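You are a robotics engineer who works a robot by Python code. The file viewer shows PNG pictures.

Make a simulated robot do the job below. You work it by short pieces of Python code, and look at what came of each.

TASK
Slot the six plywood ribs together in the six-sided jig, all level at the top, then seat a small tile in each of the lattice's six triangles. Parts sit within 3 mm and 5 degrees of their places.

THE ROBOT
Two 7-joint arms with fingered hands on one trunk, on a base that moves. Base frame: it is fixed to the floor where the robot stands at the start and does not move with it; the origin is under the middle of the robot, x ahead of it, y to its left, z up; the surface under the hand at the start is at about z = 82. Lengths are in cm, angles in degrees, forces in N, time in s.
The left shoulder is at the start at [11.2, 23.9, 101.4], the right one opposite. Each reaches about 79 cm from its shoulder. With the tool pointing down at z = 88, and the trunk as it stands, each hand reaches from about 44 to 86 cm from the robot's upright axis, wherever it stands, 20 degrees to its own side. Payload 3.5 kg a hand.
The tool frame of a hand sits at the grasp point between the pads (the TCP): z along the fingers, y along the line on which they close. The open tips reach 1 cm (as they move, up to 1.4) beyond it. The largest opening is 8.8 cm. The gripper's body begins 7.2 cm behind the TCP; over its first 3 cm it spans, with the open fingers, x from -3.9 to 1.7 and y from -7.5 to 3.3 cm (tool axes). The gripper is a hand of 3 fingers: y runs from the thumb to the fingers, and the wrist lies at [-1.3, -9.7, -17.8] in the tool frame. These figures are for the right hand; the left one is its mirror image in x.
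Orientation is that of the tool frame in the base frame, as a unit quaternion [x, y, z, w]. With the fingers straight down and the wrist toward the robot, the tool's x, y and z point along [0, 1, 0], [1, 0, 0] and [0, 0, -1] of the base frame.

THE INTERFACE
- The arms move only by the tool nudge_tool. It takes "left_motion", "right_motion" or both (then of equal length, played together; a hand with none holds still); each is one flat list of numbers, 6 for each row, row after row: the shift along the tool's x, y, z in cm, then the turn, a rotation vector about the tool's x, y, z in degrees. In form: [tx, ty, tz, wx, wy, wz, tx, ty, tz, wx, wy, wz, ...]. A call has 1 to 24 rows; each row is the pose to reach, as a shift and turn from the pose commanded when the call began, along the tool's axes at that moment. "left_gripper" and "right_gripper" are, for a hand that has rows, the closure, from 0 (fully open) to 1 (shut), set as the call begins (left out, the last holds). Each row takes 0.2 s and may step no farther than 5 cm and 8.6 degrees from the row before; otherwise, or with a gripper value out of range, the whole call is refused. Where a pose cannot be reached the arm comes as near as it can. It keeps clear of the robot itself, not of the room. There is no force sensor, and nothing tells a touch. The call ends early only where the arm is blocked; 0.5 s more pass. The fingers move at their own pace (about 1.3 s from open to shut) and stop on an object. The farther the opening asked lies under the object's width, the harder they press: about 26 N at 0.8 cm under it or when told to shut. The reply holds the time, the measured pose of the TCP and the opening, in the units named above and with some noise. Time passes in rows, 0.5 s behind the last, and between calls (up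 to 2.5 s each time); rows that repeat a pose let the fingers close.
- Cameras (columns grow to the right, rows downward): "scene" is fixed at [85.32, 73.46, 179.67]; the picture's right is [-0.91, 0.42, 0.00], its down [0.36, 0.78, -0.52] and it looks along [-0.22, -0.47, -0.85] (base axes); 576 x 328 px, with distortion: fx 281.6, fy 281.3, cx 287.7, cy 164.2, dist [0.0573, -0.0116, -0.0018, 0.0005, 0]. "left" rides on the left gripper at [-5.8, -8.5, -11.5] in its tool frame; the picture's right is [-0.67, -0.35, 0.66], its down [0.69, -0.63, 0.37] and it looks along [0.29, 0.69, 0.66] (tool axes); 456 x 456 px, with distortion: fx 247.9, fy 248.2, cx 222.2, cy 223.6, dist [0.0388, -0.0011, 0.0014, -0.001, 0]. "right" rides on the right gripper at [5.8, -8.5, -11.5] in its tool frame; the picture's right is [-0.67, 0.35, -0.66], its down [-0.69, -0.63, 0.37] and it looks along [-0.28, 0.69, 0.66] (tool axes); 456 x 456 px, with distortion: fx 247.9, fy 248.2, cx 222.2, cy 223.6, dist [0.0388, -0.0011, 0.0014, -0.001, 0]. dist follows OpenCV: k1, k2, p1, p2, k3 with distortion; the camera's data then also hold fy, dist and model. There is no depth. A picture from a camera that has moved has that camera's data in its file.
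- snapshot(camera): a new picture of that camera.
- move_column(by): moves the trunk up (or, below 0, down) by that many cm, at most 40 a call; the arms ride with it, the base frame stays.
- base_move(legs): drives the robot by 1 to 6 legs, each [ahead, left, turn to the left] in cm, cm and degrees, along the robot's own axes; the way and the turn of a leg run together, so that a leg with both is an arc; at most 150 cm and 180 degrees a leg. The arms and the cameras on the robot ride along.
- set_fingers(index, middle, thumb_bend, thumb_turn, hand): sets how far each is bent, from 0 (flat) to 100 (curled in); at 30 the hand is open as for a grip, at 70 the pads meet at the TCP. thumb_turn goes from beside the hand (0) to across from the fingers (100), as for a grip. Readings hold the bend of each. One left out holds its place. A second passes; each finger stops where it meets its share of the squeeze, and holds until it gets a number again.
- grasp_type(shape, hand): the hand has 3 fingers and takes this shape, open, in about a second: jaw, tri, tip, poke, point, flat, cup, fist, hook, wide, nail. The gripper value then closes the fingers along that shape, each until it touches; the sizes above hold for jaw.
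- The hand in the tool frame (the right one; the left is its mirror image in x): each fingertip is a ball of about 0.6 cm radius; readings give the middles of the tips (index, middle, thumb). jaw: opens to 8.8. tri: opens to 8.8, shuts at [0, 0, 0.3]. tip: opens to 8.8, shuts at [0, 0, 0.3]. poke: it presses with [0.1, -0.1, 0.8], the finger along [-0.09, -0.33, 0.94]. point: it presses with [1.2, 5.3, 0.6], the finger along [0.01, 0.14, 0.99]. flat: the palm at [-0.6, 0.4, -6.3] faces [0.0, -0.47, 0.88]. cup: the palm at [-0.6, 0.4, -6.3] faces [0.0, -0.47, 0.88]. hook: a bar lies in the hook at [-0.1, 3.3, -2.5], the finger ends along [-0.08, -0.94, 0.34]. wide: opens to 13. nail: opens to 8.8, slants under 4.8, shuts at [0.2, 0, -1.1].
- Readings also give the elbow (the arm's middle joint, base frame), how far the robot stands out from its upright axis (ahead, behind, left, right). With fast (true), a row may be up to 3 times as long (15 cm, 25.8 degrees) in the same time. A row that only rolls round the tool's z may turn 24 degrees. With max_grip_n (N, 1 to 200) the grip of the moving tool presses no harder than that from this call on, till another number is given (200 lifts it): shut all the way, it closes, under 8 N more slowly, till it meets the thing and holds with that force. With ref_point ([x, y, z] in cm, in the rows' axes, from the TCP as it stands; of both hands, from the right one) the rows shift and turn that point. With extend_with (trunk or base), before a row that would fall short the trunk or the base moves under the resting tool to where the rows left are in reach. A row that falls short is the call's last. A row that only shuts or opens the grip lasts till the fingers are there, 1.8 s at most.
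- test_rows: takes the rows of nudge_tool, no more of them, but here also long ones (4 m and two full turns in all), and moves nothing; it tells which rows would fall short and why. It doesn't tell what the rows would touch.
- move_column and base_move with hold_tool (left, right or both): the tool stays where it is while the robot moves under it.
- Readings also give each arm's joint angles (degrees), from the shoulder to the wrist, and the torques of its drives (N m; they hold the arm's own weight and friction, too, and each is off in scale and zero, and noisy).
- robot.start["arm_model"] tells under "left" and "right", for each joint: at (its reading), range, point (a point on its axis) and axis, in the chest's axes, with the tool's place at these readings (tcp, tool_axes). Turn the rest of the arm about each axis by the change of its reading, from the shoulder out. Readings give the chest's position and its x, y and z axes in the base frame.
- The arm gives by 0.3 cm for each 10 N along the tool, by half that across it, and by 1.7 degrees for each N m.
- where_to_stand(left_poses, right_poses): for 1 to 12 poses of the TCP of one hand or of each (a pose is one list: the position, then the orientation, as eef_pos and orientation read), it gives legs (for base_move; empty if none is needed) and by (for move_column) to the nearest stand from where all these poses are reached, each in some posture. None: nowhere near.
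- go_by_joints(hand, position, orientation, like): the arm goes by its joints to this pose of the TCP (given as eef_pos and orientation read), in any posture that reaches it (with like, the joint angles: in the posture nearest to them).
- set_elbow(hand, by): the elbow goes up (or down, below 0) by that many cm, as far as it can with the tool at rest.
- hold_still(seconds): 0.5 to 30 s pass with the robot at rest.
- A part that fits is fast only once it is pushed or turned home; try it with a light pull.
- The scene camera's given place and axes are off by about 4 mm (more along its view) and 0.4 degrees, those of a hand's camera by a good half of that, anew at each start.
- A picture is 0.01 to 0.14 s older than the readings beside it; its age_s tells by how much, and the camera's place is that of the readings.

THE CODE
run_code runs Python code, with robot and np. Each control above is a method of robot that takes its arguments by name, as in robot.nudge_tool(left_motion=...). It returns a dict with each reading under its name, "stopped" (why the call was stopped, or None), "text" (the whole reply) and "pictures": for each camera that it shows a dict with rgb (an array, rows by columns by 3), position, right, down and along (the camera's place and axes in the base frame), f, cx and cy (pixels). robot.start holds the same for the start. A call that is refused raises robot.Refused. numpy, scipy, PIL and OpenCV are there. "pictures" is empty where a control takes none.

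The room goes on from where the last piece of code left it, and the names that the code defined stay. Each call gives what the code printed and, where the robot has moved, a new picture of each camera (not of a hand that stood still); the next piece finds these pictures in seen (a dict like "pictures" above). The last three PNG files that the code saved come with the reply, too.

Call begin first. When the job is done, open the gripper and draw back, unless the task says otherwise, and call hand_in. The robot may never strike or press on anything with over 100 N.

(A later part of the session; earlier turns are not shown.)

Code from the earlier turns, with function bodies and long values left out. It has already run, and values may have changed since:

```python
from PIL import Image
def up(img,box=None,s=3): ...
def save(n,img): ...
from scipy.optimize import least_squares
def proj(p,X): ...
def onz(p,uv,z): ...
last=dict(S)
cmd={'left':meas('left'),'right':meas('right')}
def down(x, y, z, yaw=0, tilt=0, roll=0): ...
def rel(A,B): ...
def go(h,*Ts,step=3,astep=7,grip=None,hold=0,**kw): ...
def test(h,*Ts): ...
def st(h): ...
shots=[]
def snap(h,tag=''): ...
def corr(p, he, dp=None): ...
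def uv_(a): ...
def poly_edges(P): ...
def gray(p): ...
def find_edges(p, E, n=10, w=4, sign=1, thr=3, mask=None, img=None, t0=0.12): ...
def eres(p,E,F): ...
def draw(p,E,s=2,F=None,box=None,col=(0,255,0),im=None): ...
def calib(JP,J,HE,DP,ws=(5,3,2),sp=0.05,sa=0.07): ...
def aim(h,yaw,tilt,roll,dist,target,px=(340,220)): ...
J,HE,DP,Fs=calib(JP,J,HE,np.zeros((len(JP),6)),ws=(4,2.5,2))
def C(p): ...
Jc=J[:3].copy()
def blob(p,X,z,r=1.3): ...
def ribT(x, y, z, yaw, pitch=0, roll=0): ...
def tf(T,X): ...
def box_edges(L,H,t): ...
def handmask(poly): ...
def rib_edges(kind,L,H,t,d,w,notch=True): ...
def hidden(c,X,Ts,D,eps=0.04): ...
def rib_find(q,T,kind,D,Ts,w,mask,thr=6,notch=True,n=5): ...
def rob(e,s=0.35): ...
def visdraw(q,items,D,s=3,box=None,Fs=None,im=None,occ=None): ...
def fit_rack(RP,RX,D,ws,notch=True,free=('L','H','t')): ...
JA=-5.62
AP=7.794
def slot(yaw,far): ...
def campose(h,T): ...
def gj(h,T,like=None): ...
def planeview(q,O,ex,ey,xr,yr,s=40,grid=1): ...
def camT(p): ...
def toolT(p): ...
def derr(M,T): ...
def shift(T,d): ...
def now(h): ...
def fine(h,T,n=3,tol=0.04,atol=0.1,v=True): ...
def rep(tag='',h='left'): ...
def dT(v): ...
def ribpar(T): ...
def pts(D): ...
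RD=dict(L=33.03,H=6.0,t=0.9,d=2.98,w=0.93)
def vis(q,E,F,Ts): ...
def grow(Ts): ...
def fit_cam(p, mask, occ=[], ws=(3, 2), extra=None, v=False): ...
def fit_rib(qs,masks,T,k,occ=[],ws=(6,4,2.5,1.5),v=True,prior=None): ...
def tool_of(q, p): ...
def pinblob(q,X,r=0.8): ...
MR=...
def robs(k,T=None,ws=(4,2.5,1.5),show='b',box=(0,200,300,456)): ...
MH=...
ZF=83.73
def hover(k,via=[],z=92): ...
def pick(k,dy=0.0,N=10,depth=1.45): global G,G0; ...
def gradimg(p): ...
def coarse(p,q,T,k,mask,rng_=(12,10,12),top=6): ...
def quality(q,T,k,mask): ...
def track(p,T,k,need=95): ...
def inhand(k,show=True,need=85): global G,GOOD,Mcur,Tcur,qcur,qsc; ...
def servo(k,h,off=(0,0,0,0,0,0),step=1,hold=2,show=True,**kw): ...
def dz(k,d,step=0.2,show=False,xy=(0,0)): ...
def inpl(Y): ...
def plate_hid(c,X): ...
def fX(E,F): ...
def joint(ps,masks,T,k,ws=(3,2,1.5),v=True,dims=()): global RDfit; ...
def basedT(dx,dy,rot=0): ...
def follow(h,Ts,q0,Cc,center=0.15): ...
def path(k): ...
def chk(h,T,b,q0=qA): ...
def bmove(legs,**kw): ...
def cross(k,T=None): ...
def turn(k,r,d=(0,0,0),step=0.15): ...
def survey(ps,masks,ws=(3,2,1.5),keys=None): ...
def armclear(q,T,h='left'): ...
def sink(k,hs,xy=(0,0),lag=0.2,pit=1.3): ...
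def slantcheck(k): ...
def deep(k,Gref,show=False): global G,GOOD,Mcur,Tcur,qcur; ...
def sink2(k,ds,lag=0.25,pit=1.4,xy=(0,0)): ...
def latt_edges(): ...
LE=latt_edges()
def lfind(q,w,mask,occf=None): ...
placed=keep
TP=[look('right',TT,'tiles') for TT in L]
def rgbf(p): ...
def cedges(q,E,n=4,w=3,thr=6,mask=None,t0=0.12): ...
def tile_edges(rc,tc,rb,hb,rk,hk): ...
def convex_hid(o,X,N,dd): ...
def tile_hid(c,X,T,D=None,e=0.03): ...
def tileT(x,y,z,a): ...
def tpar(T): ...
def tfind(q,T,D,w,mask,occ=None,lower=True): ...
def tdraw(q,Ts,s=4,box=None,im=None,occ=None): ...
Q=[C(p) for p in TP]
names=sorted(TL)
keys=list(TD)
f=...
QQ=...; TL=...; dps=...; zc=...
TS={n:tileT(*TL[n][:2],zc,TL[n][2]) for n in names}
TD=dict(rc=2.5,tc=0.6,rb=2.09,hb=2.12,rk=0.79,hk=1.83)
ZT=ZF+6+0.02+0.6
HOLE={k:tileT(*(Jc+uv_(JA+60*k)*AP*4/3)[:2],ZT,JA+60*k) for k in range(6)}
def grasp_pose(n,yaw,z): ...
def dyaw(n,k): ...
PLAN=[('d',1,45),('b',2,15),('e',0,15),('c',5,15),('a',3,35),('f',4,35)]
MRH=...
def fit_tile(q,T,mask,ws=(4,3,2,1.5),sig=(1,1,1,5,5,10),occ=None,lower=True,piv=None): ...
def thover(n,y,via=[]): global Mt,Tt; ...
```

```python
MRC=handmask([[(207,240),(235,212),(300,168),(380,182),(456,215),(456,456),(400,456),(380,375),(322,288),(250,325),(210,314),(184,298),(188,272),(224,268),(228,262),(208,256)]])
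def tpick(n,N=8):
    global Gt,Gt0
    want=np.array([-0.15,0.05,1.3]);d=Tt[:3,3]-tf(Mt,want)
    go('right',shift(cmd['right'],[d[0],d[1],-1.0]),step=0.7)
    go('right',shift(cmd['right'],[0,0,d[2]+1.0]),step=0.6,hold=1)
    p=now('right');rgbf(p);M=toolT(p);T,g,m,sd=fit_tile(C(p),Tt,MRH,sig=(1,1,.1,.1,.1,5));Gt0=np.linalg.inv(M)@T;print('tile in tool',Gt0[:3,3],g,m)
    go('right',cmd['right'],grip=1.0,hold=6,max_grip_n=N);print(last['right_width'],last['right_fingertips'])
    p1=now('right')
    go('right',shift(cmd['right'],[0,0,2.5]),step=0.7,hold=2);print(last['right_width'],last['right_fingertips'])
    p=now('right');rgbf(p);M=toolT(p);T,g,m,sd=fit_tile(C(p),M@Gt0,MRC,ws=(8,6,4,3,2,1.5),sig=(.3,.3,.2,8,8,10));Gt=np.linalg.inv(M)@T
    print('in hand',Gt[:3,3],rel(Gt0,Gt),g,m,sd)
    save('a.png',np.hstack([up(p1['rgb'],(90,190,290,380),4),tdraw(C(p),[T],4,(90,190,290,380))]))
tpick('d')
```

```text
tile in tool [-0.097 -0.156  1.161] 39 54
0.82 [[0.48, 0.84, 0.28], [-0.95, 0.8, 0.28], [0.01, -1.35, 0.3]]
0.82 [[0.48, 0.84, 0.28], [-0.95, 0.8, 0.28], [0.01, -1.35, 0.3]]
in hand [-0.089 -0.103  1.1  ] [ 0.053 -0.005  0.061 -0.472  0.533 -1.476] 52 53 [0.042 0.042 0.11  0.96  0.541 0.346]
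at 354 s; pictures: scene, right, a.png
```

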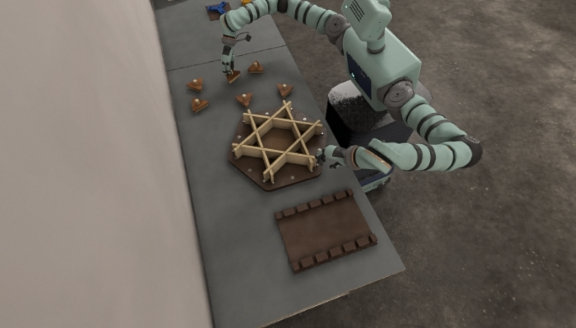

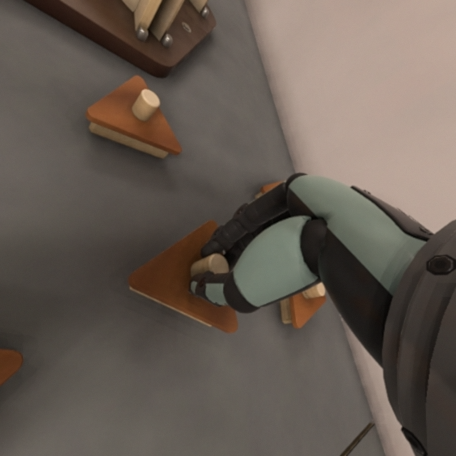

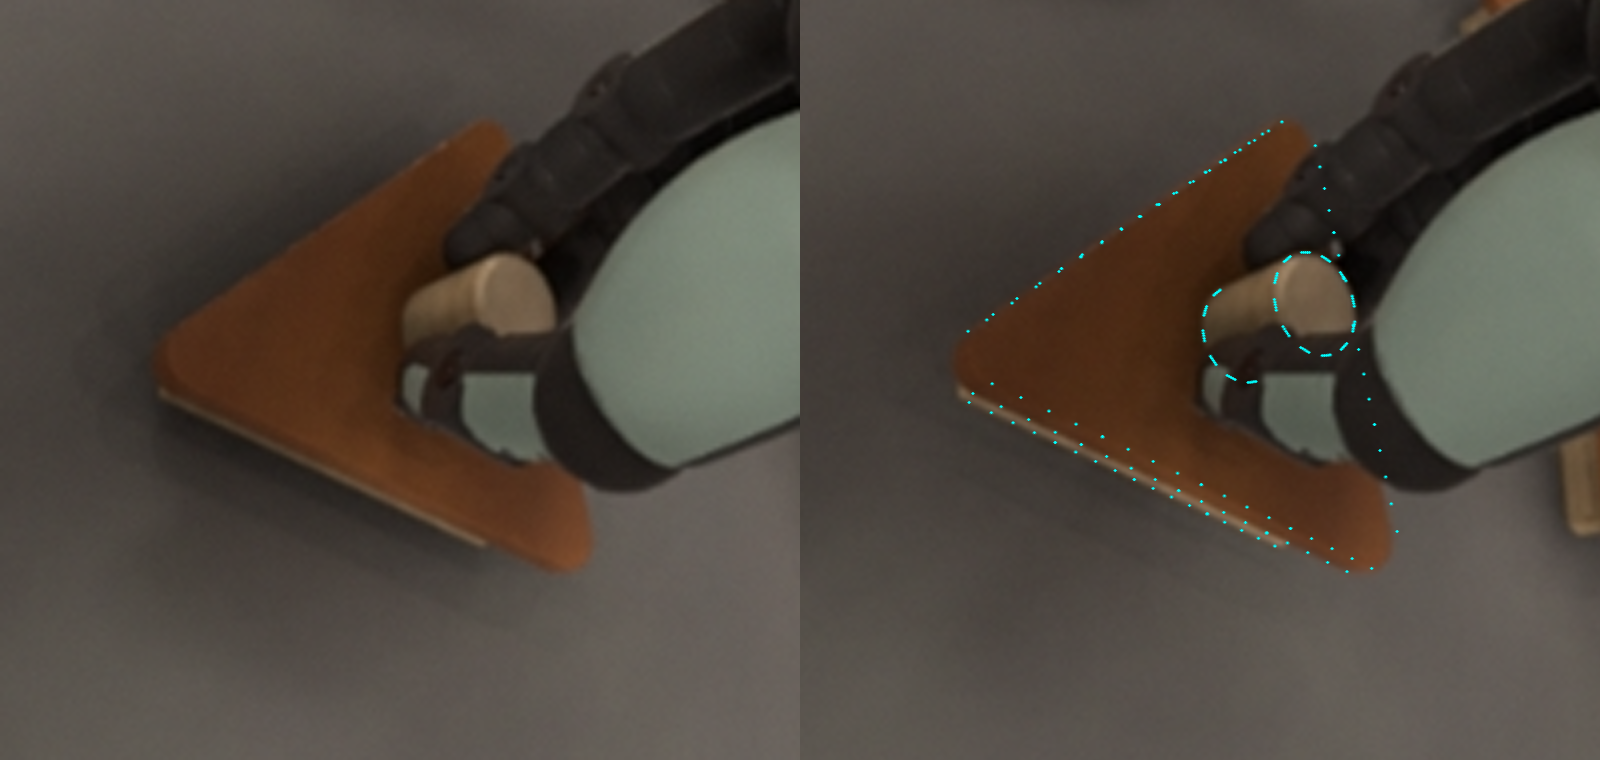

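```python
Tl=down(61,37,100,-62,-12)
t=test('left',Tl);print(t[:150]);assert 'every row' in t
go('left',Tl,hold=1);st('left')
seated={}
def occ_all(c,X,extra=[]):
    h=hidden(c,X,list(placed.values()),RD)
    for T in list(seated.values())+extra: h|=tile_hid(c,X,T)
    return h
def grown(c,X,Ts):
    h=np.zeros(len(X),bool);D={**TD,'rc':TD['rc']+.3,'rk':TD['rk']+.3,'rb':TD['rb']+.25,'hb':2.6}
    for T in Ts: h|=tile_hid(c,X,shift(T,[0,0,.1]),D)
    return h
def handocc(c,X,M):
    # the right hand, roughly, as seen by the left camera
    h=np.zeros(len(X),bool);v=X-c;L=np.linalg.norm(v,axis=1);v=v/L[:,None]
    B=[((0,-1.3,0),.9),((0,-2.3,-1.5),1.1),((0,-3,-3.2),1.2),((0,-3,-6),2),((-.2,1.2,0),1.4),((-.2,2.3,-1.5),1.6),((-.2,2.9,-3),1.7),((-.2,2.5,-5.5),2.2),((-.6,-1,-8),3.5),((-1,-6,-12),5),((5.8,-8.5,-11.5),3.5),((-1.3,-9.7,-17.8),6)]
    for o,r in B:
        o=tf(M,o)-c;s=v@o;h|=(s<L)&(np.linalg.norm(o-s[:,None]*v,axis=1)<r)
    return h
def tmeasure(k,show=True,ws=(3,2,1.5),mask=None,first=True):
    global Gt,Tt,Mt,TGOOD
    mask=MRC if mask is None else mask
    pr=now('right');pl=snap('left','obs');shots.pop();rgbf(pr);rgbf(pl);gray(pr);gray(pl);M=toolT(pr)
    T=M@Gt;lower=(T[2,3]-ZT)>1.9
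    if first: T,g,m,sd=fit_tile(C(pr),T,mask,ws=(6,4,2.5),sig=(.05,.05,.05,5,5,10),occ=occ_all,lower=lower,piv=np.array([0,0,1.]))
    ps=[pr,pl];ms=[mask,MH];dps=np.zeros((2,6));E0=tile_edges(**TD);T0=T.copy()
    for w in ws:
        FF=[]
        for p,m,dp in zip(ps,ms,dps):
            q=corr(p,HE[p['cam']],dp);ho=(lambda c,X:handocc(c,X,M)) if p['cam']=='left' else (lambda c,X:np.zeros(len(X),bool))
            FF.append((lfind(q,w,m,lambda c,X:grown(c,X,[T]+list(seated.values()))|ho(c,X)),tfind(q,T,TD,w,m,lambda c,X:occ_all(c,X)|ho(c,X),lower)))
        def f(x):
            Tn=T@dT(x);E=tf(Tn,E0);r=[rel(T0,Tn)/np.array([.3,.3,.3,3,3,5]),x[6:]/0.08]
            for j,(p,(F,F2)) in enumerate(zip(ps,FF)):
                q=corr(p,HE[p['cam']],x[6+6*j:12+6*j])
                for EE,FX in((LE,F),(E,F2)):
                    if len(FX): r.append(0.5*rob(eres(q,EE,FX)))
            return np.concatenate(r)
        o=least_squares(f,np.r_[np.zeros(6),dps.ravel()],max_nfev=25);T=T@dT(o.x);dps=o.x[6:].reshape(-1,6)
    qs=[corr(p,HE[p['cam']],dp) for p,dp in zip(ps,dps)];Mt=tool_of(qs[0],pr);Tt=T;Gt=np.linalg.inv(Mt)@T
    g=[int((np.abs(eres(q,tf(T,E0),F[1]))<0.45).sum()) if len(F[1]) else 0 for q,F in zip(qs,FF)];TGOOD=g[0]>=22
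    print('  good',g,'of',[len(F[1]) for F in FF],'latt',[len(F[0]) for F in FF],'sd',np.sqrt(np.diag(np.linalg.pinv(o.jac.T@o.jac)))[:6].round(2),'in hand',Gt[:3,3],rel(Gt0,Gt)[3:],'tool err',derr(Mt,cmd['right'])[:3])
    print('  TILE vs hole',trel(k),'plug tip',tf(np.linalg.inv(hole(k))@T,[0,0,-2.3])[:2],'w',last['right_width'],'tq',last['right_joint torques'][:4])
    if show:
        ims=[]
        for q,hw,s in zip(qs,(100,50),(4,8)):
            u=np.clip(proj(q,T[None,:3,3])[0].astype(int),hw,456-hw);ims.append(tdraw(q,[T],s,(u[0]-hw,u[1]-hw,u[0]+hw,u[1]+hw),occ=occ_all))
        save('a.png',np.hstack(ims))
def hole(k,T=None):
    T=Tt if T is None else T;a=JA+60*k;a+=120*np.round((tpar(T)[3]-a)/120);return tileT(*HOLE[k][:3,3],a)
def trel(k): return rel(hole(k),Tt)
def tcarry(k,via):
    global Tt
    Tt=cmd['right']@Gt;Td=shift(hole(k),[0,0,2.4])@np.linalg.inv(Gt);yy=np.degrees(np.arctan2(Td[1,1],Td[0,1]))
    up_=cmd['right'].copy();up_[2,3]=via[0]
    L=[up_]+via[1:]+[down(Td[0,3],Td[1,3],97,yy),Td];t=test('right',*L)
    if 'every row' not in t: print(t);raise RuntimeError('reach')
    go('right',*L,step=2.5,astep=5,hold=2);st('right');print(last['right_elbow']);tmeasure(k)
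tcarry(1,[97])
```

```text
every row is in reach
left fingertips at the last pose, as now bent (base frame): [[61.1, 35.4, 100.0], [62.5, 36.1, 100.0], [60.2, 38.2, 99.5]]
left t 354.8 pos [ 60.91  37.   100.06] yaw -61.84 z [ 0.097 -0.183 -0.978] err [-0.09   0.     0.06   0.035  0.06   0.152] w 1.89 q [76.8, 94.8, -41.8, 86.0, 159.0, -83.9, -24.6]
right t 362.1 pos [66.31 19.7  93.97] yaw 42.10 z [ 0.007  0.01  -1.   ] err [-0.143  0.151  0.118 -0.252 -0.269  0.111] w 0.85 q [116.6, 14.8, -68.4, 56.9, 98.2, -75.2, 49.0]
[45.86, -13.18, 108.03]
  good [39, 54] of [53, 83] latt [146, 399] sd [0.01 0.03 0.03 0.63 0.44 0.3 ] in hand [-0.116  0.009  1.353] [0.968 2.017 0.147] tool err [-0.126  0.131  0.194]
  TILE vs hole [0.139 0.126 2.343 1.195 1.557 1.771] plug tip [0.076 0.173] w 0.85 tq [15.46, 5.3, 4.3, -0.43]
at 362 s; pictures: scene, right, left, a.png
```

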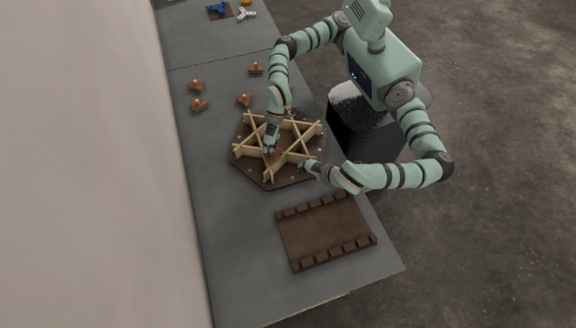

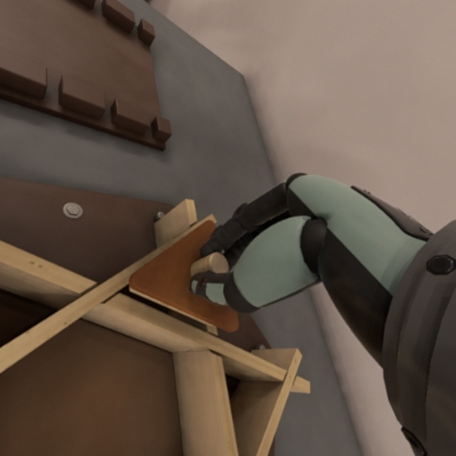

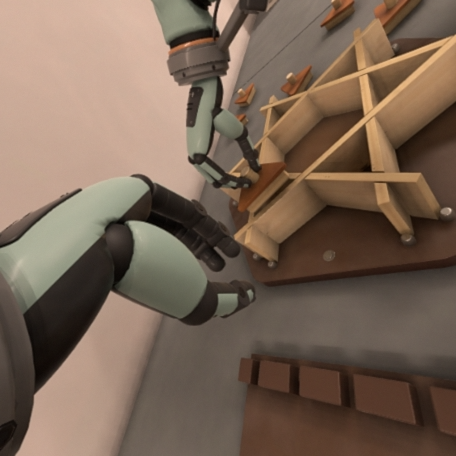

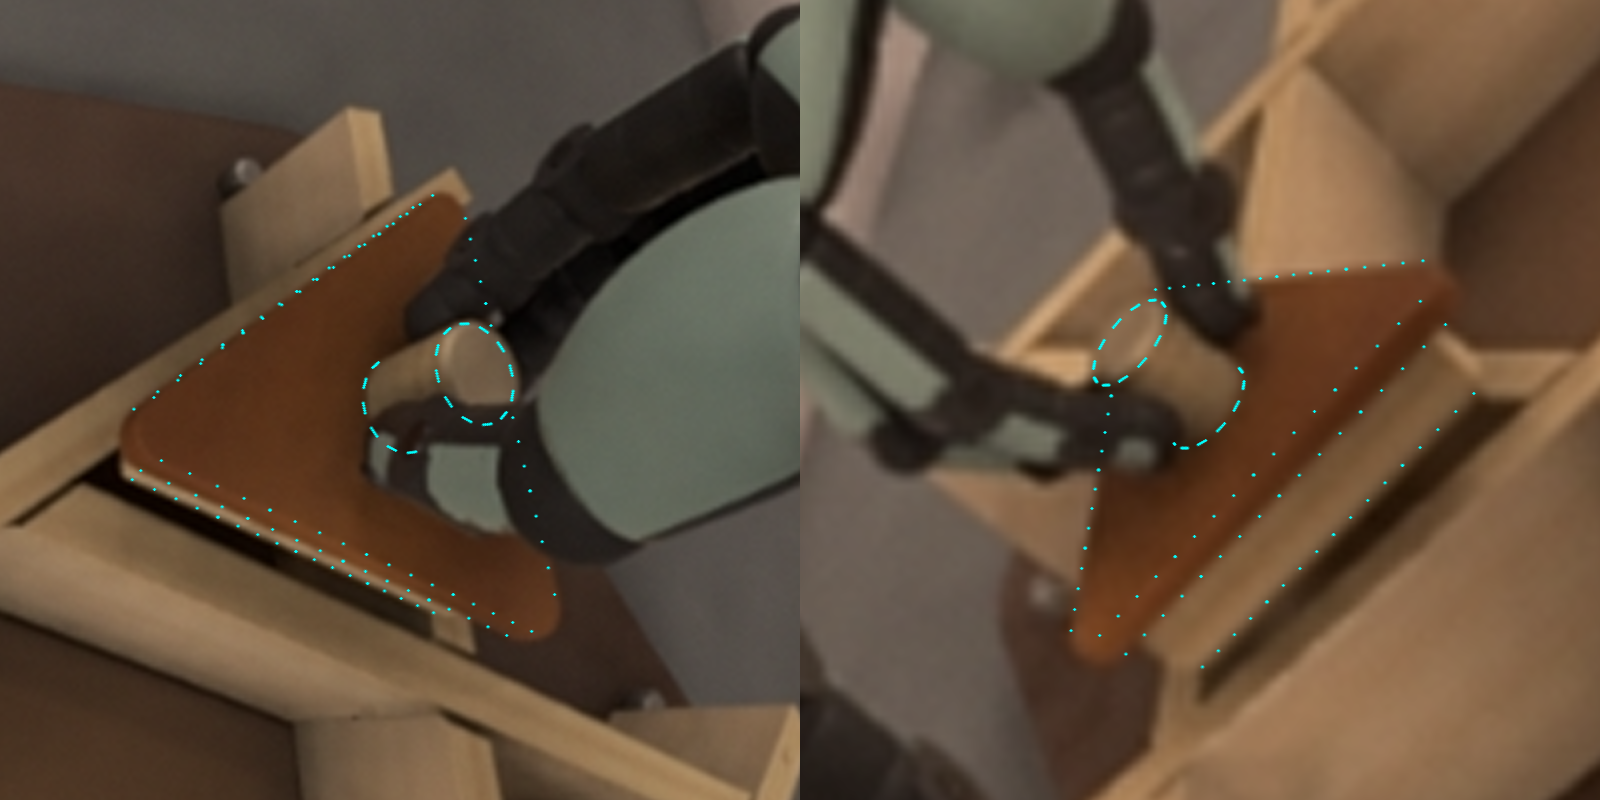

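```python
pr=now('right');pl=snap('left','obs');shots.pop()
for p in(pr,pl): rgbf(p);gray(p)
M=toolT(pr);ps=[pr,pl];ms=[MRC,MH];dps=np.zeros((2,6));T=Tt.copy();D=dict(TD,tc=0.5)
for w in(2,1.5,1.25,1.25):
    FF=[]
    for p,m,dp in zip(ps,ms,dps):
        q=corr(p,HE[p['cam']],dp);ho=(lambda c,X:handocc(c,X,M)) if p['cam']=='left' else (lambda c,X:np.zeros(len(X),bool))
        E=tf(T,tile_edges(**D));F=cedges(q,E,n=4,w=w,mask=m,thr=3);X=fX(E,F);F=F[~(tile_hid(q['position'],X,T,D)|occ_all(q['position'],X)|ho(q['position'],X))]
        FF.append((lfind(q,2,m,lambda c,X:grown(c,X,[T])|ho(c,X)),F))
    def f(x):
        E=tf(T@dT(x),tile_edges(*x[18:]));r=[x[:6]/np.array([.3,.3,.3,3,3,5]),x[6:18]/0.08,(x[18:]-[2.5,.5,2.08,2.15,.8,1.83])/np.array([.03,.2,.05,.2,.03,.1])]
        for j,(p,(F,F2)) in enumerate(zip(ps,FF)):
            q=corr(p,HE[p['cam']],x[6+6*j:12+6*j]);r+=[0.5*rob(eres(q,LE,F)),0.5*rob(eres(q,E,F2))]
        return np.concatenate(r)
    o=least_squares(f,np.r_[np.zeros(6),dps.ravel(),list(D.values())]);T=T@dT(o.x);dps=o.x[6:18].reshape(2,6);D=dict(zip(D,o.x[18:]))
print(D,rel(hole(1),T))
qs=[corr(p,HE[p['cam']],dp) for p,dp in zip(ps,dps)];keepD=TD;TD=D
ims=[]
for q,hw,s in zip(qs,(80,40),(5,10)):
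    u=np.clip(proj(q,T[None,:3,3])[0].astype(int),hw,456-hw);ims.append(tdraw(q,[T],s,(u[0]-hw,u[1]-hw,u[0]+hw,u[1]+hw),occ=occ_all))
save('a.png',np.hstack(ims))
```

```text
{'rc': np.float64(2.5528020551299995), 'tc': np.float64(0.54922969920043), 'rb': np.float64(2.0411891143765235), 'hb': np.float64(2.1170407949873296), 'rk': np.float64(0.7723721955458899), 'hk': np.float64(1.9014935292808095)} [0.201 0.314 2.377 2.117 0.41  1.881]
at 362 s; pictures: a.png
```

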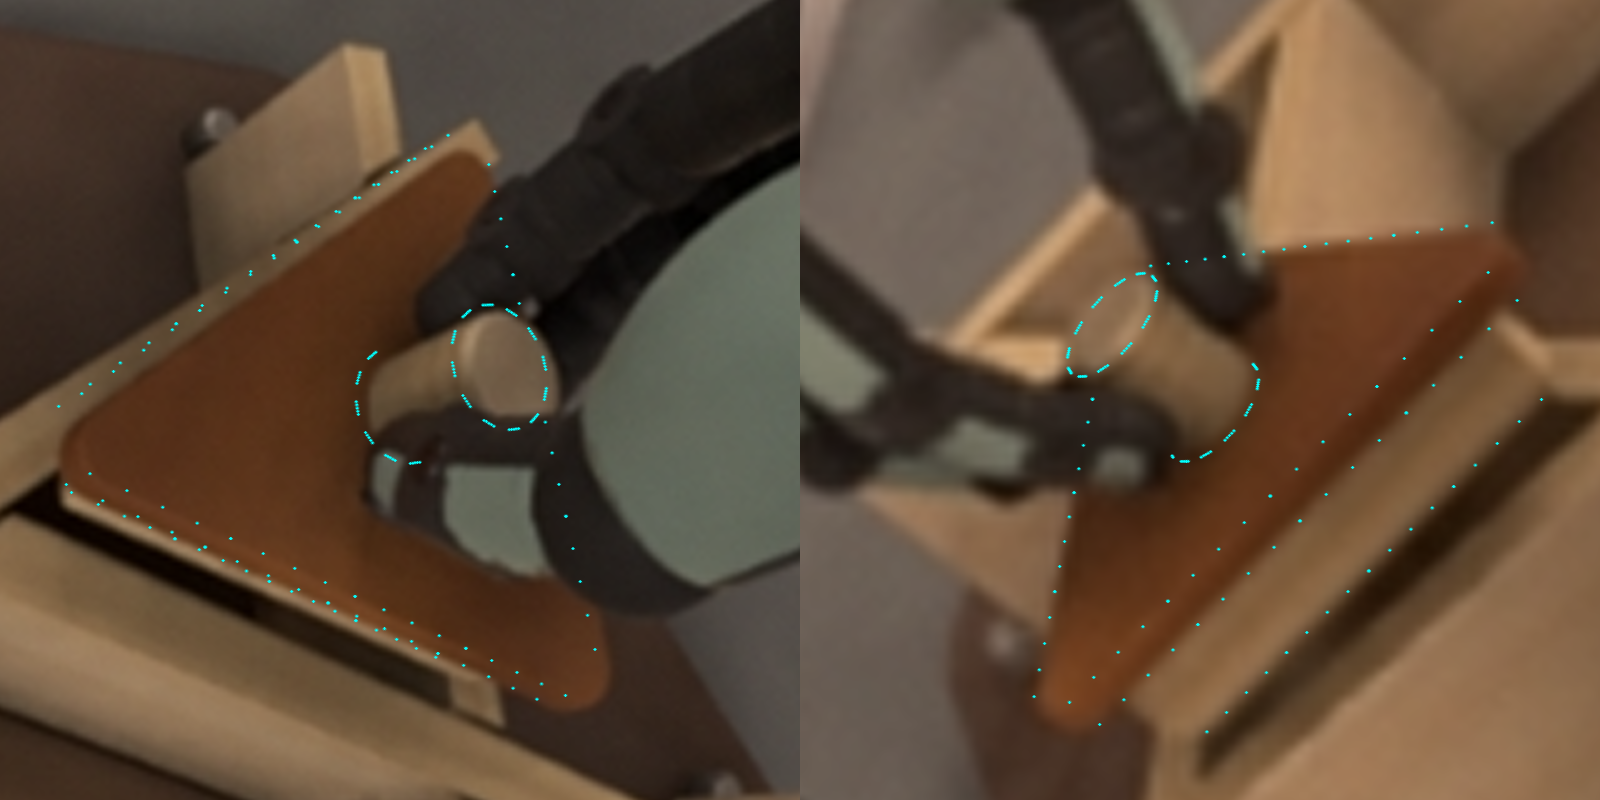

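```python
TD=dict(keepD,tc=0.55,rb=2.07)
def tservo(k,h,gain=1.0,step=0.4,**kw):
    assert TGOOD
    d=trel(k);Td=hole(k)@dT(np.array([d[0]*(1-gain),d[1]*(1-gain),h,*(d[3:]*(1-gain))]))
    go('right',Td@np.linalg.inv(Tt)@cmd['right'],step=step,astep=1.5,hold=2);tmeasure(k,**kw)
tmeasure(1,show=False)
tservo(1,2.05)
```

```text
good [39, 55] of [46, 83] latt [145, 401] sd [0.01 0.02 0.03 0.59 0.43 0.27] in hand [-0.093 -0.007  1.371] [ 0.256  2.378 -0.031] tool err [-0.123  0.129  0.197]
  TILE vs hole [0.128 0.148 2.328 0.493 1.911 1.591] plug tip [0.051 0.167] w 0.85 tq [15.46, 5.3, 4.3, -0.43]
  good [35, 49] of [50, 82] latt [147, 399] sd [0.01 0.03 0.03 0.68 0.44 0.36] in hand [-0.166 -0.001  1.404] [ 0.464  1.207 -3.67 ] tool err [-0.158  0.069  0.229]
  TILE vs hole [-0.078 -0.075  2.049  0.508 -1.126 -3.381] plug tip [-0.032 -0.056] w 0.86 tq [15.08, 4.47, 4.75, -1.13]
at 363 s; pictures: scene, a.png
```

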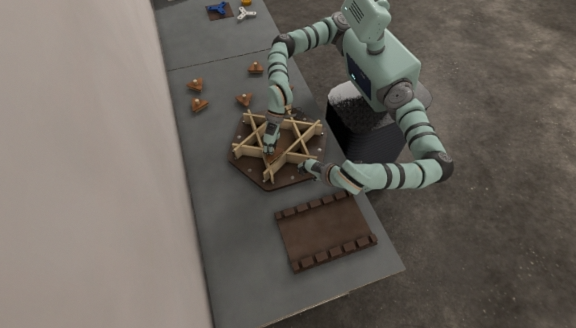

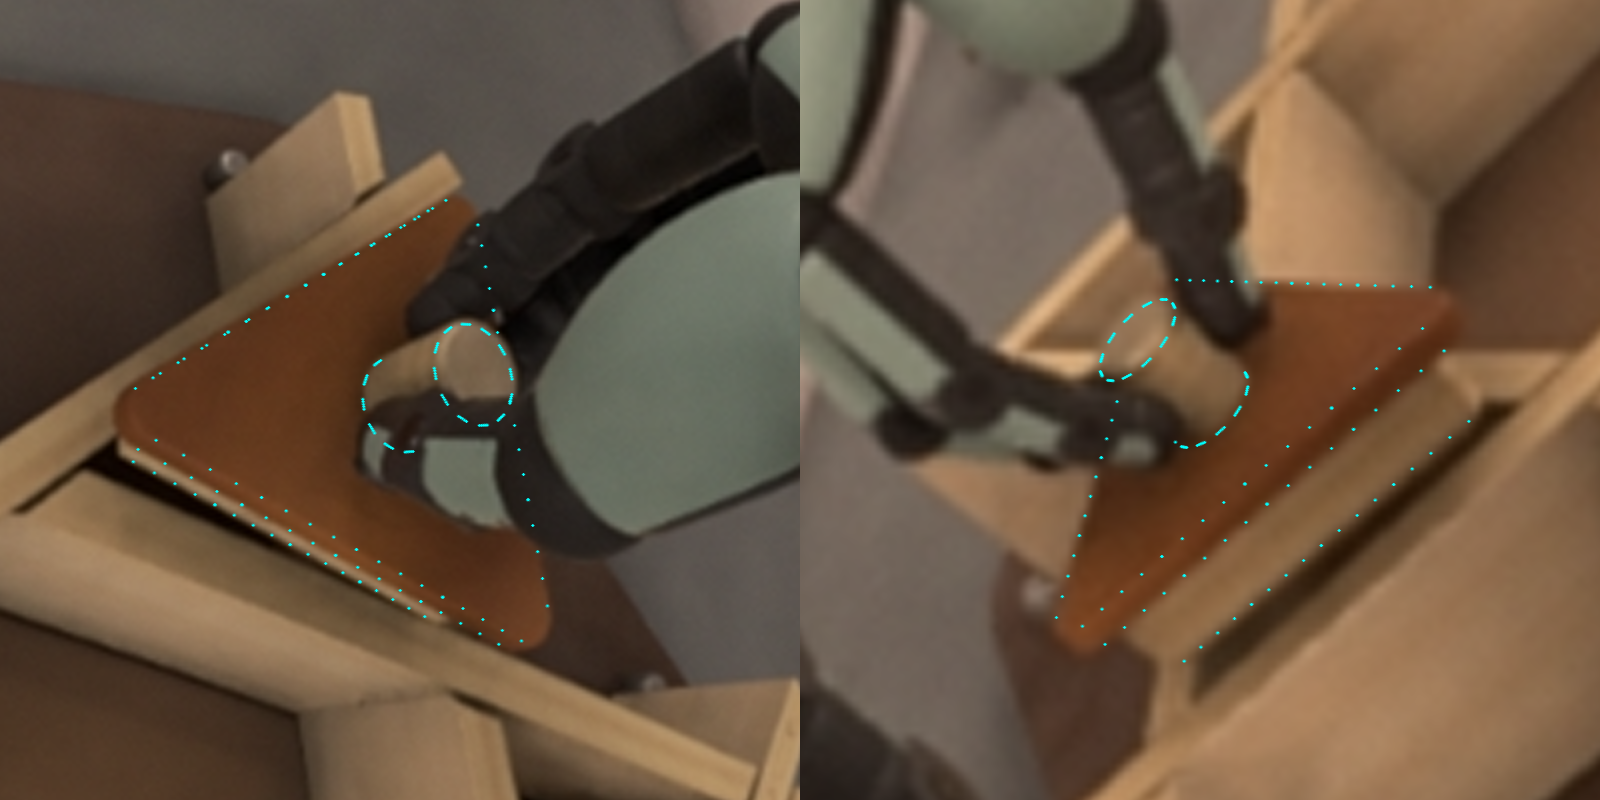

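```python
tservo(1,2.0,gain=0.85,show=False)
d=trel(1)
if abs(d[5])<1.5 and np.abs(d[:2]).max()<0.12:
    go('right',shift(cmd['right'],[0,0,-0.7]),step=0.18,hold=1);tmeasure(1)
```

```text
good [25, 38] of [40, 72] latt [142, 390] sd [0.02 0.02 0.03 0.6  0.6  0.36] in hand [-0.1    0.001  1.356] [ 1.49   0.207 -4.416] tool err [-0.142  0.074  0.139]
  TILE vs hole [ 0.024  0.045  1.958  1.216 -1.329 -1.361] plug tip [0.078 0.093] w 0.85 tq [15.15, 5.32, 4.51, -0.61]
  good [26, 43] of [44, 70] latt [146, 390] sd [0.02 0.02 0.03 0.65 0.72 0.4 ] in hand [-0.093  0.004  1.34 ] [ 0.854  0.286 -2.878] tool err [-0.131  0.068  0.14 ]
  TILE vs hole [ 0.029  0.041  1.276  0.605 -1.263  0.177] plug tip [0.079 0.065] w 0.67 tq [15.69, 4.32, 4.6, -0.97]
at 365 s; pictures: scene, right, a.png
```

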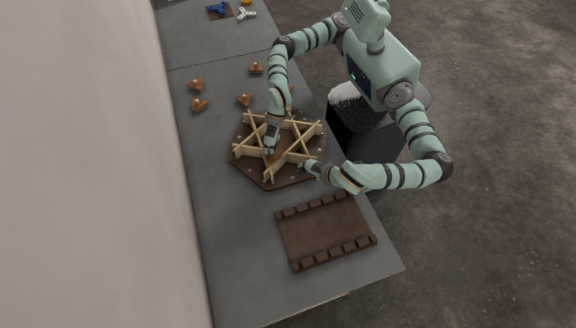

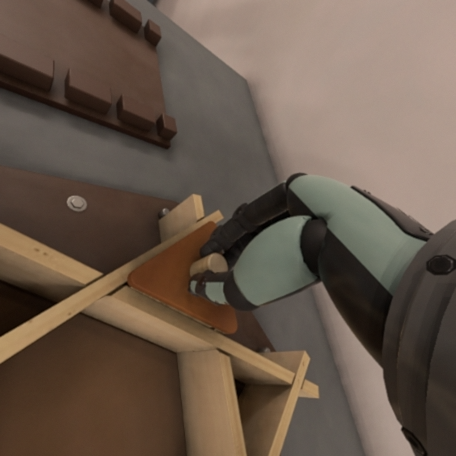

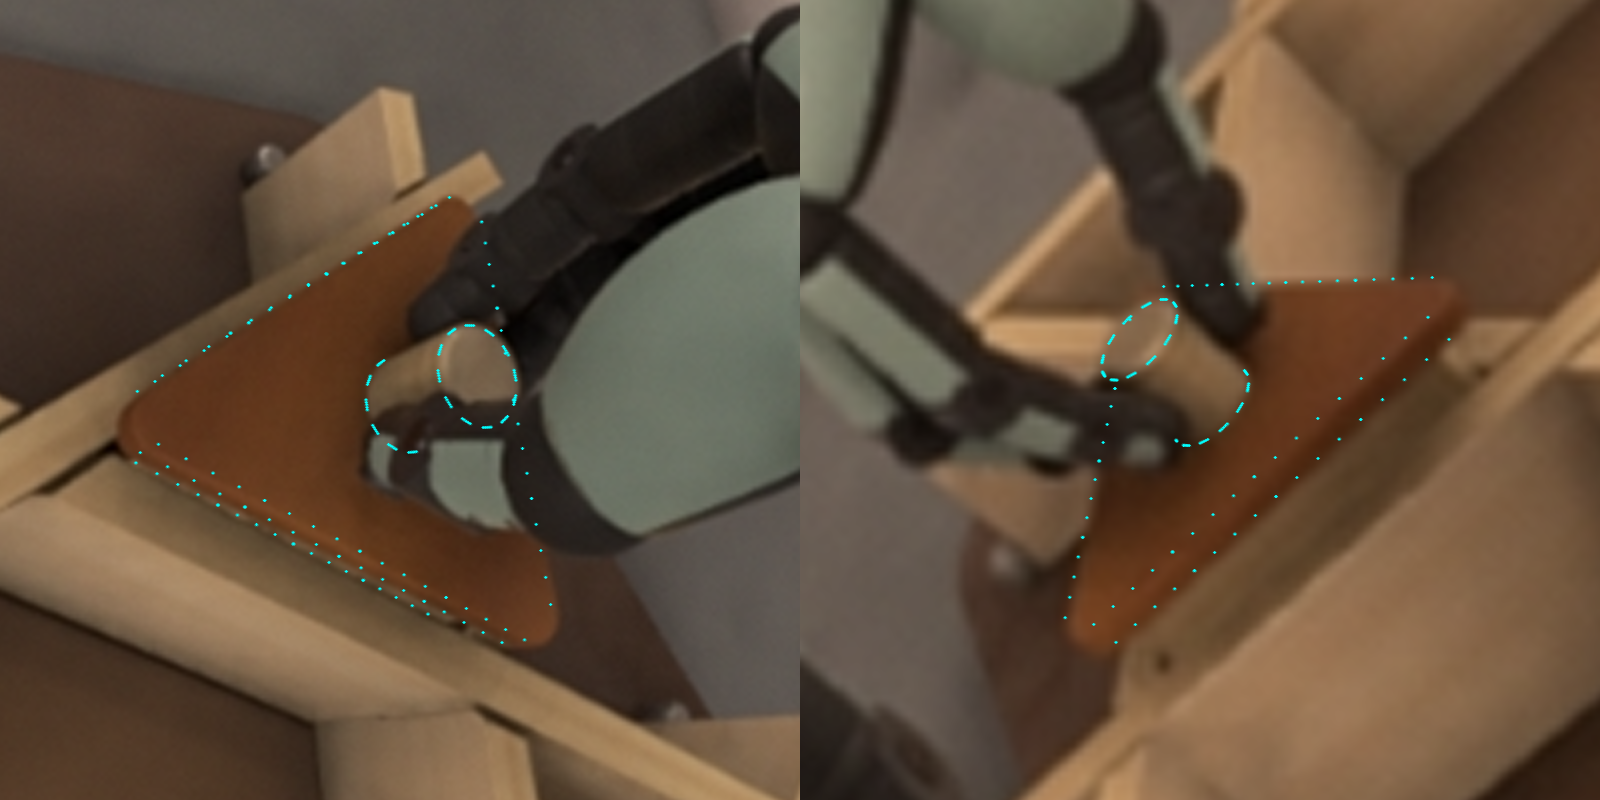

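```python
def tdz(k,d,show=False):
    go('right',shift(cmd['right'],[0,0,-d]),step=0.18,hold=1);tmeasure(k,show=show)
tdz(1,0.7);tdz(1,0.5);tdz(1,0.3,True)
```

```text
good [27, 43] of [40, 59] latt [149, 396] sd [0.02 0.03 0.03 0.71 0.69 0.42] in hand [-0.097 -0.033  1.345] [ 1.644 -0.28  -1.672] tool err [-0.105  0.006  0.118]
  TILE vs hole [-0.044 -0.014  0.547  1.372 -1.819  1.358] plug tip [0.029 0.042] w 0.67 tq [15.42, 4.76, 4.65, -0.72]
  good [19, 27] of [38, 65] latt [150, 397] sd [0.02 0.03 0.04 0.73 0.77 0.39] in hand [-0.132 -0.017  1.439] [ 1.95  -0.499 -1.387] tool err [-0.132  0.04   0.134]
  TILE vs hole [-0.019 -0.011 -0.03   1.686 -2.022  1.672] plug tip [0.061 0.058] w 0.67 tq [15.34, 4.99, 4.64, -0.5]
  good [16, 24] of [29, 52] latt [152, 390] sd [0.03 0.02 0.04 0.94 0.88 0.39] in hand [-0.103  0.025  1.323] [ 2.669 -0.577 -2.753] tool err [-0.193  0.036  0.329]
  TILE vs hole [-0.014  0.057 -0.018  2.387 -2.148  0.306] plug tip [0.072 0.153] w 0.69 tq [13.33, 4.47, 3.55, -0.49]
at 369 s; pictures: scene, right, a.png
```

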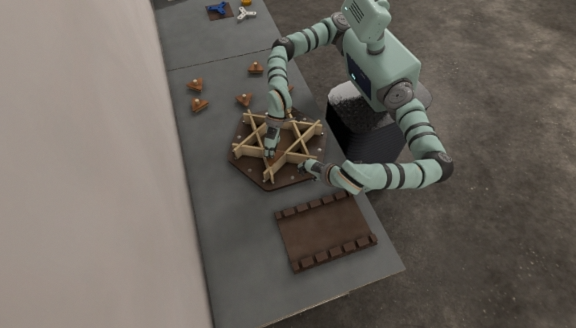

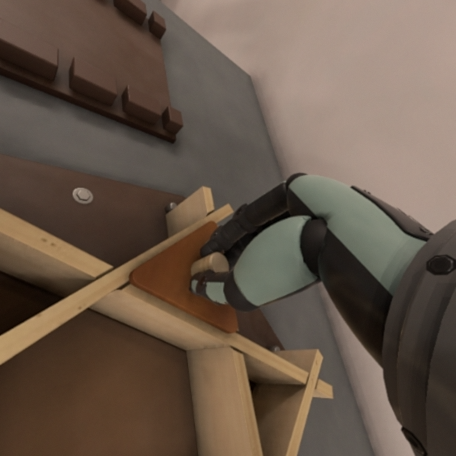

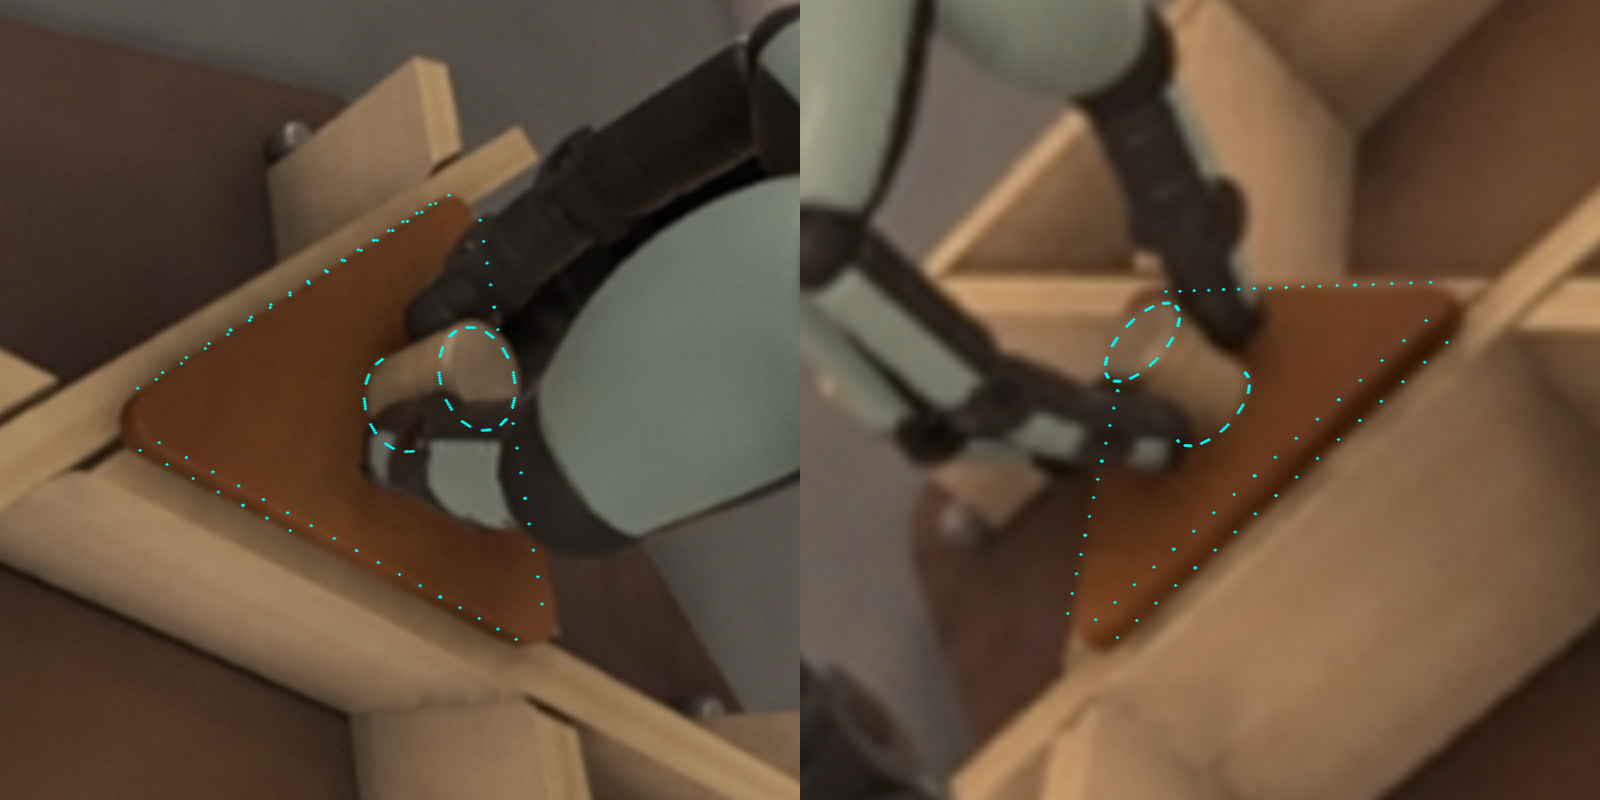

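```python
def trelease(k):
    go('right',shift(cmd['right'],[0,0,0.15]))
    go('right',cmd['right'],grip=0.6,hold=3)
    go('right',shift(cmd['right'],[0,0,4]),step=1,hold=1)
    global Gt
    pr=now('right');Gt=np.linalg.inv(toolT(pr))@hole(k);tmeasure(k,mask=MRH,first=False,ws=(2.5,2,1.5));seated[k]=hole(k)
    up_=cmd['right'].copy();up_[2,3]=97.5;go('right',up_)
trelease(1)
im0=np.array(Image.open('a.png'));save('b.png',im0)
thover('b',15,[down(64,-10,97.5,20)])
```

```text
good [50, 57] of [58, 100] latt [154, 398] sd [0.02 0.02 0.02 0.55 0.51 0.52] in hand [-0.263 -0.097  5.214] [-0.044  1.617 -1.044] tool err [-0.28  0.13  0.14]
  TILE vs hole [-0.013  0.028  0.05  -0.358  0.007  2.014] plug tip [-0.013  0.014] w 3.4 tq [15.63, 5.32, 4.33, -0.58]
right t 377.2 pos [ 64.55 -17.83  88.98] yaw 14.95 z [-0.003  0.002 -1.   ] err [ 0.038  0.012 -0.02   0.14   0.182 -0.046] w 3.4 q [99.1, 77.0, -72.4, 110.4, 92.4, -71.4, 68.0]
[ 64.446 -17.902  84.495  82.712   0.015   0.012] [ 64.599 -17.974  84.42   82.689   0.      0.   ] 75 96 [0.012 0.033 0.054 0.098 0.099 0.319] tool err [-0.125 -0.144 -0.     0.197 -0.017  0.09 ]
at 377 s; pictures: scene, right, b.png, a.png
```

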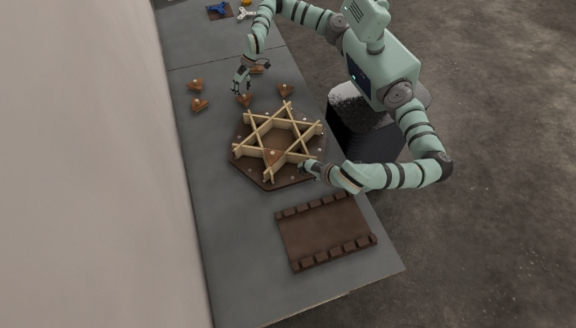

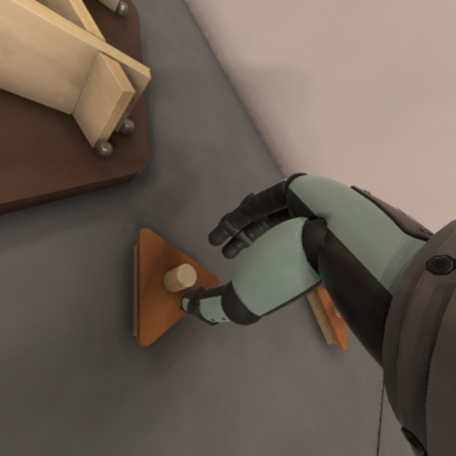

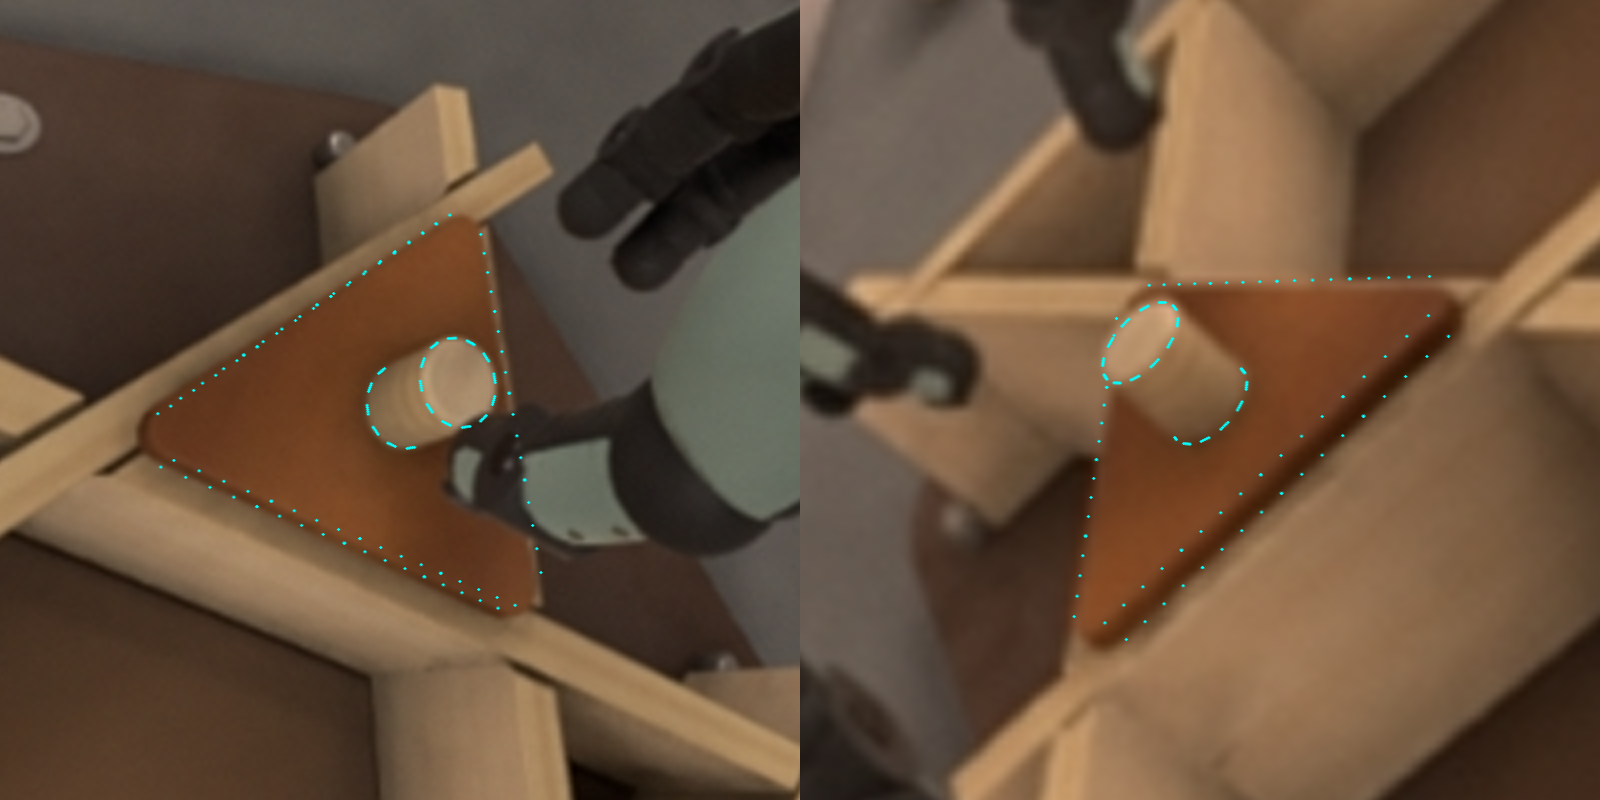

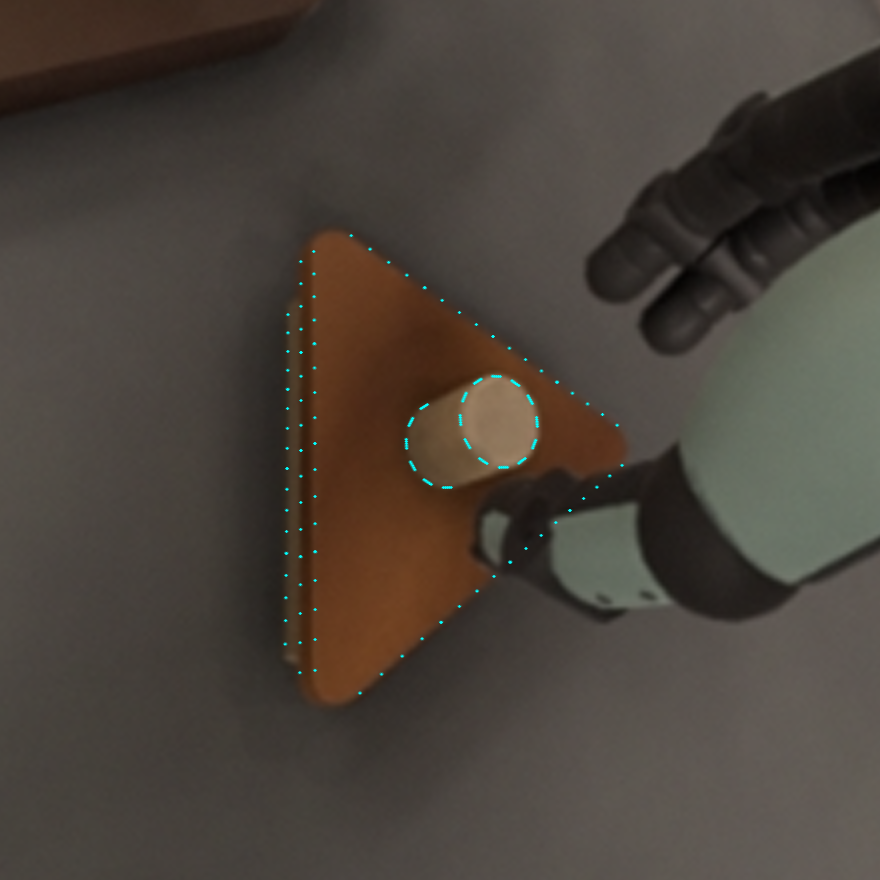

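```python
def tpick(n,N=8):
    global Gt,Gt0
    want=np.array([-0.15,0.05,1.3]);d=Tt[:3,3]-tf(Mt,want)
    go('right',shift(cmd['right'],[d[0],d[1],-1.0]),step=0.7)
    go('right',shift(cmd['right'],[0,0,d[2]+1.0]),step=0.6,hold=1)
    p=now('right');M=toolT(p);Gt0=np.linalg.inv(M)@Tt;Gt0[:3,3]=[-0.12,0.0,1.35]
    go('right',cmd['right'],grip=1.0,hold=6,max_grip_n=N);print(last['right_width'],last['right_fingertips'])
    go('right',shift(cmd['right'],[0,0,2.5]),step=0.7,hold=2);print(last['right_width'],last['right_fingertips'])
    p=now('right');rgbf(p);M=toolT(p);T,g,m,sd=fit_tile(C(p),M@Gt0,MRC,ws=(8,6,4,3,2,1.5),sig=(.1,.1,.04,3,3,10),piv=np.array([0,0,1.]));Gt=np.linalg.inv(M)@T
    print('in hand',Gt[:3,3],rel(Gt0,Gt)[3:],g,m)
    save('b.png',tdraw(C(p),[T],4,(90,190,290,380)))
    assert g>=25
tpick('b')
tcarry(2,[97])
```

```text
0.59 [[0.46, 0.76, 0.47], [-0.92, 0.98, 0.43], [-0.01, -1.24, 0.33]]
0.59 [[0.46, 0.76, 0.47], [-0.92, 0.98, 0.43], [-0.01, -1.24, 0.33]]
in hand [-0.274 -0.043  1.348] [ 0.633  1.401 -1.25 ] 43 58
right t 388.3 pos [55.67 20.72 94.2 ] yaw 48.26 z [-0.003  0.027 -1.   ] err [-0.254  0.095  0.097 -0.059  0.02   0.257] w 0.62 q [116.9, 21.4, -70.4, 84.4, 95.8, -77.0, 67.0]
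[46.55, -16.4, 109.45]
  good [42, 57] of [53, 70] latt [168, 306] sd [0.02 0.01 0.02 0.49 0.41 0.34] in hand [-0.451  0.037  1.578] [ 2.191 -1.5   -0.787] tool err [-0.202  0.134  0.191]
  TILE vs hole [ 0.085 -0.022  2.358  1.476 -3.01   0.672] plug tip [0.206 0.038] w 0.62 tq [13.88, 4.74, 5.46, -1.28]
at 388 s; pictures: scene, right, b.png, a.png
```

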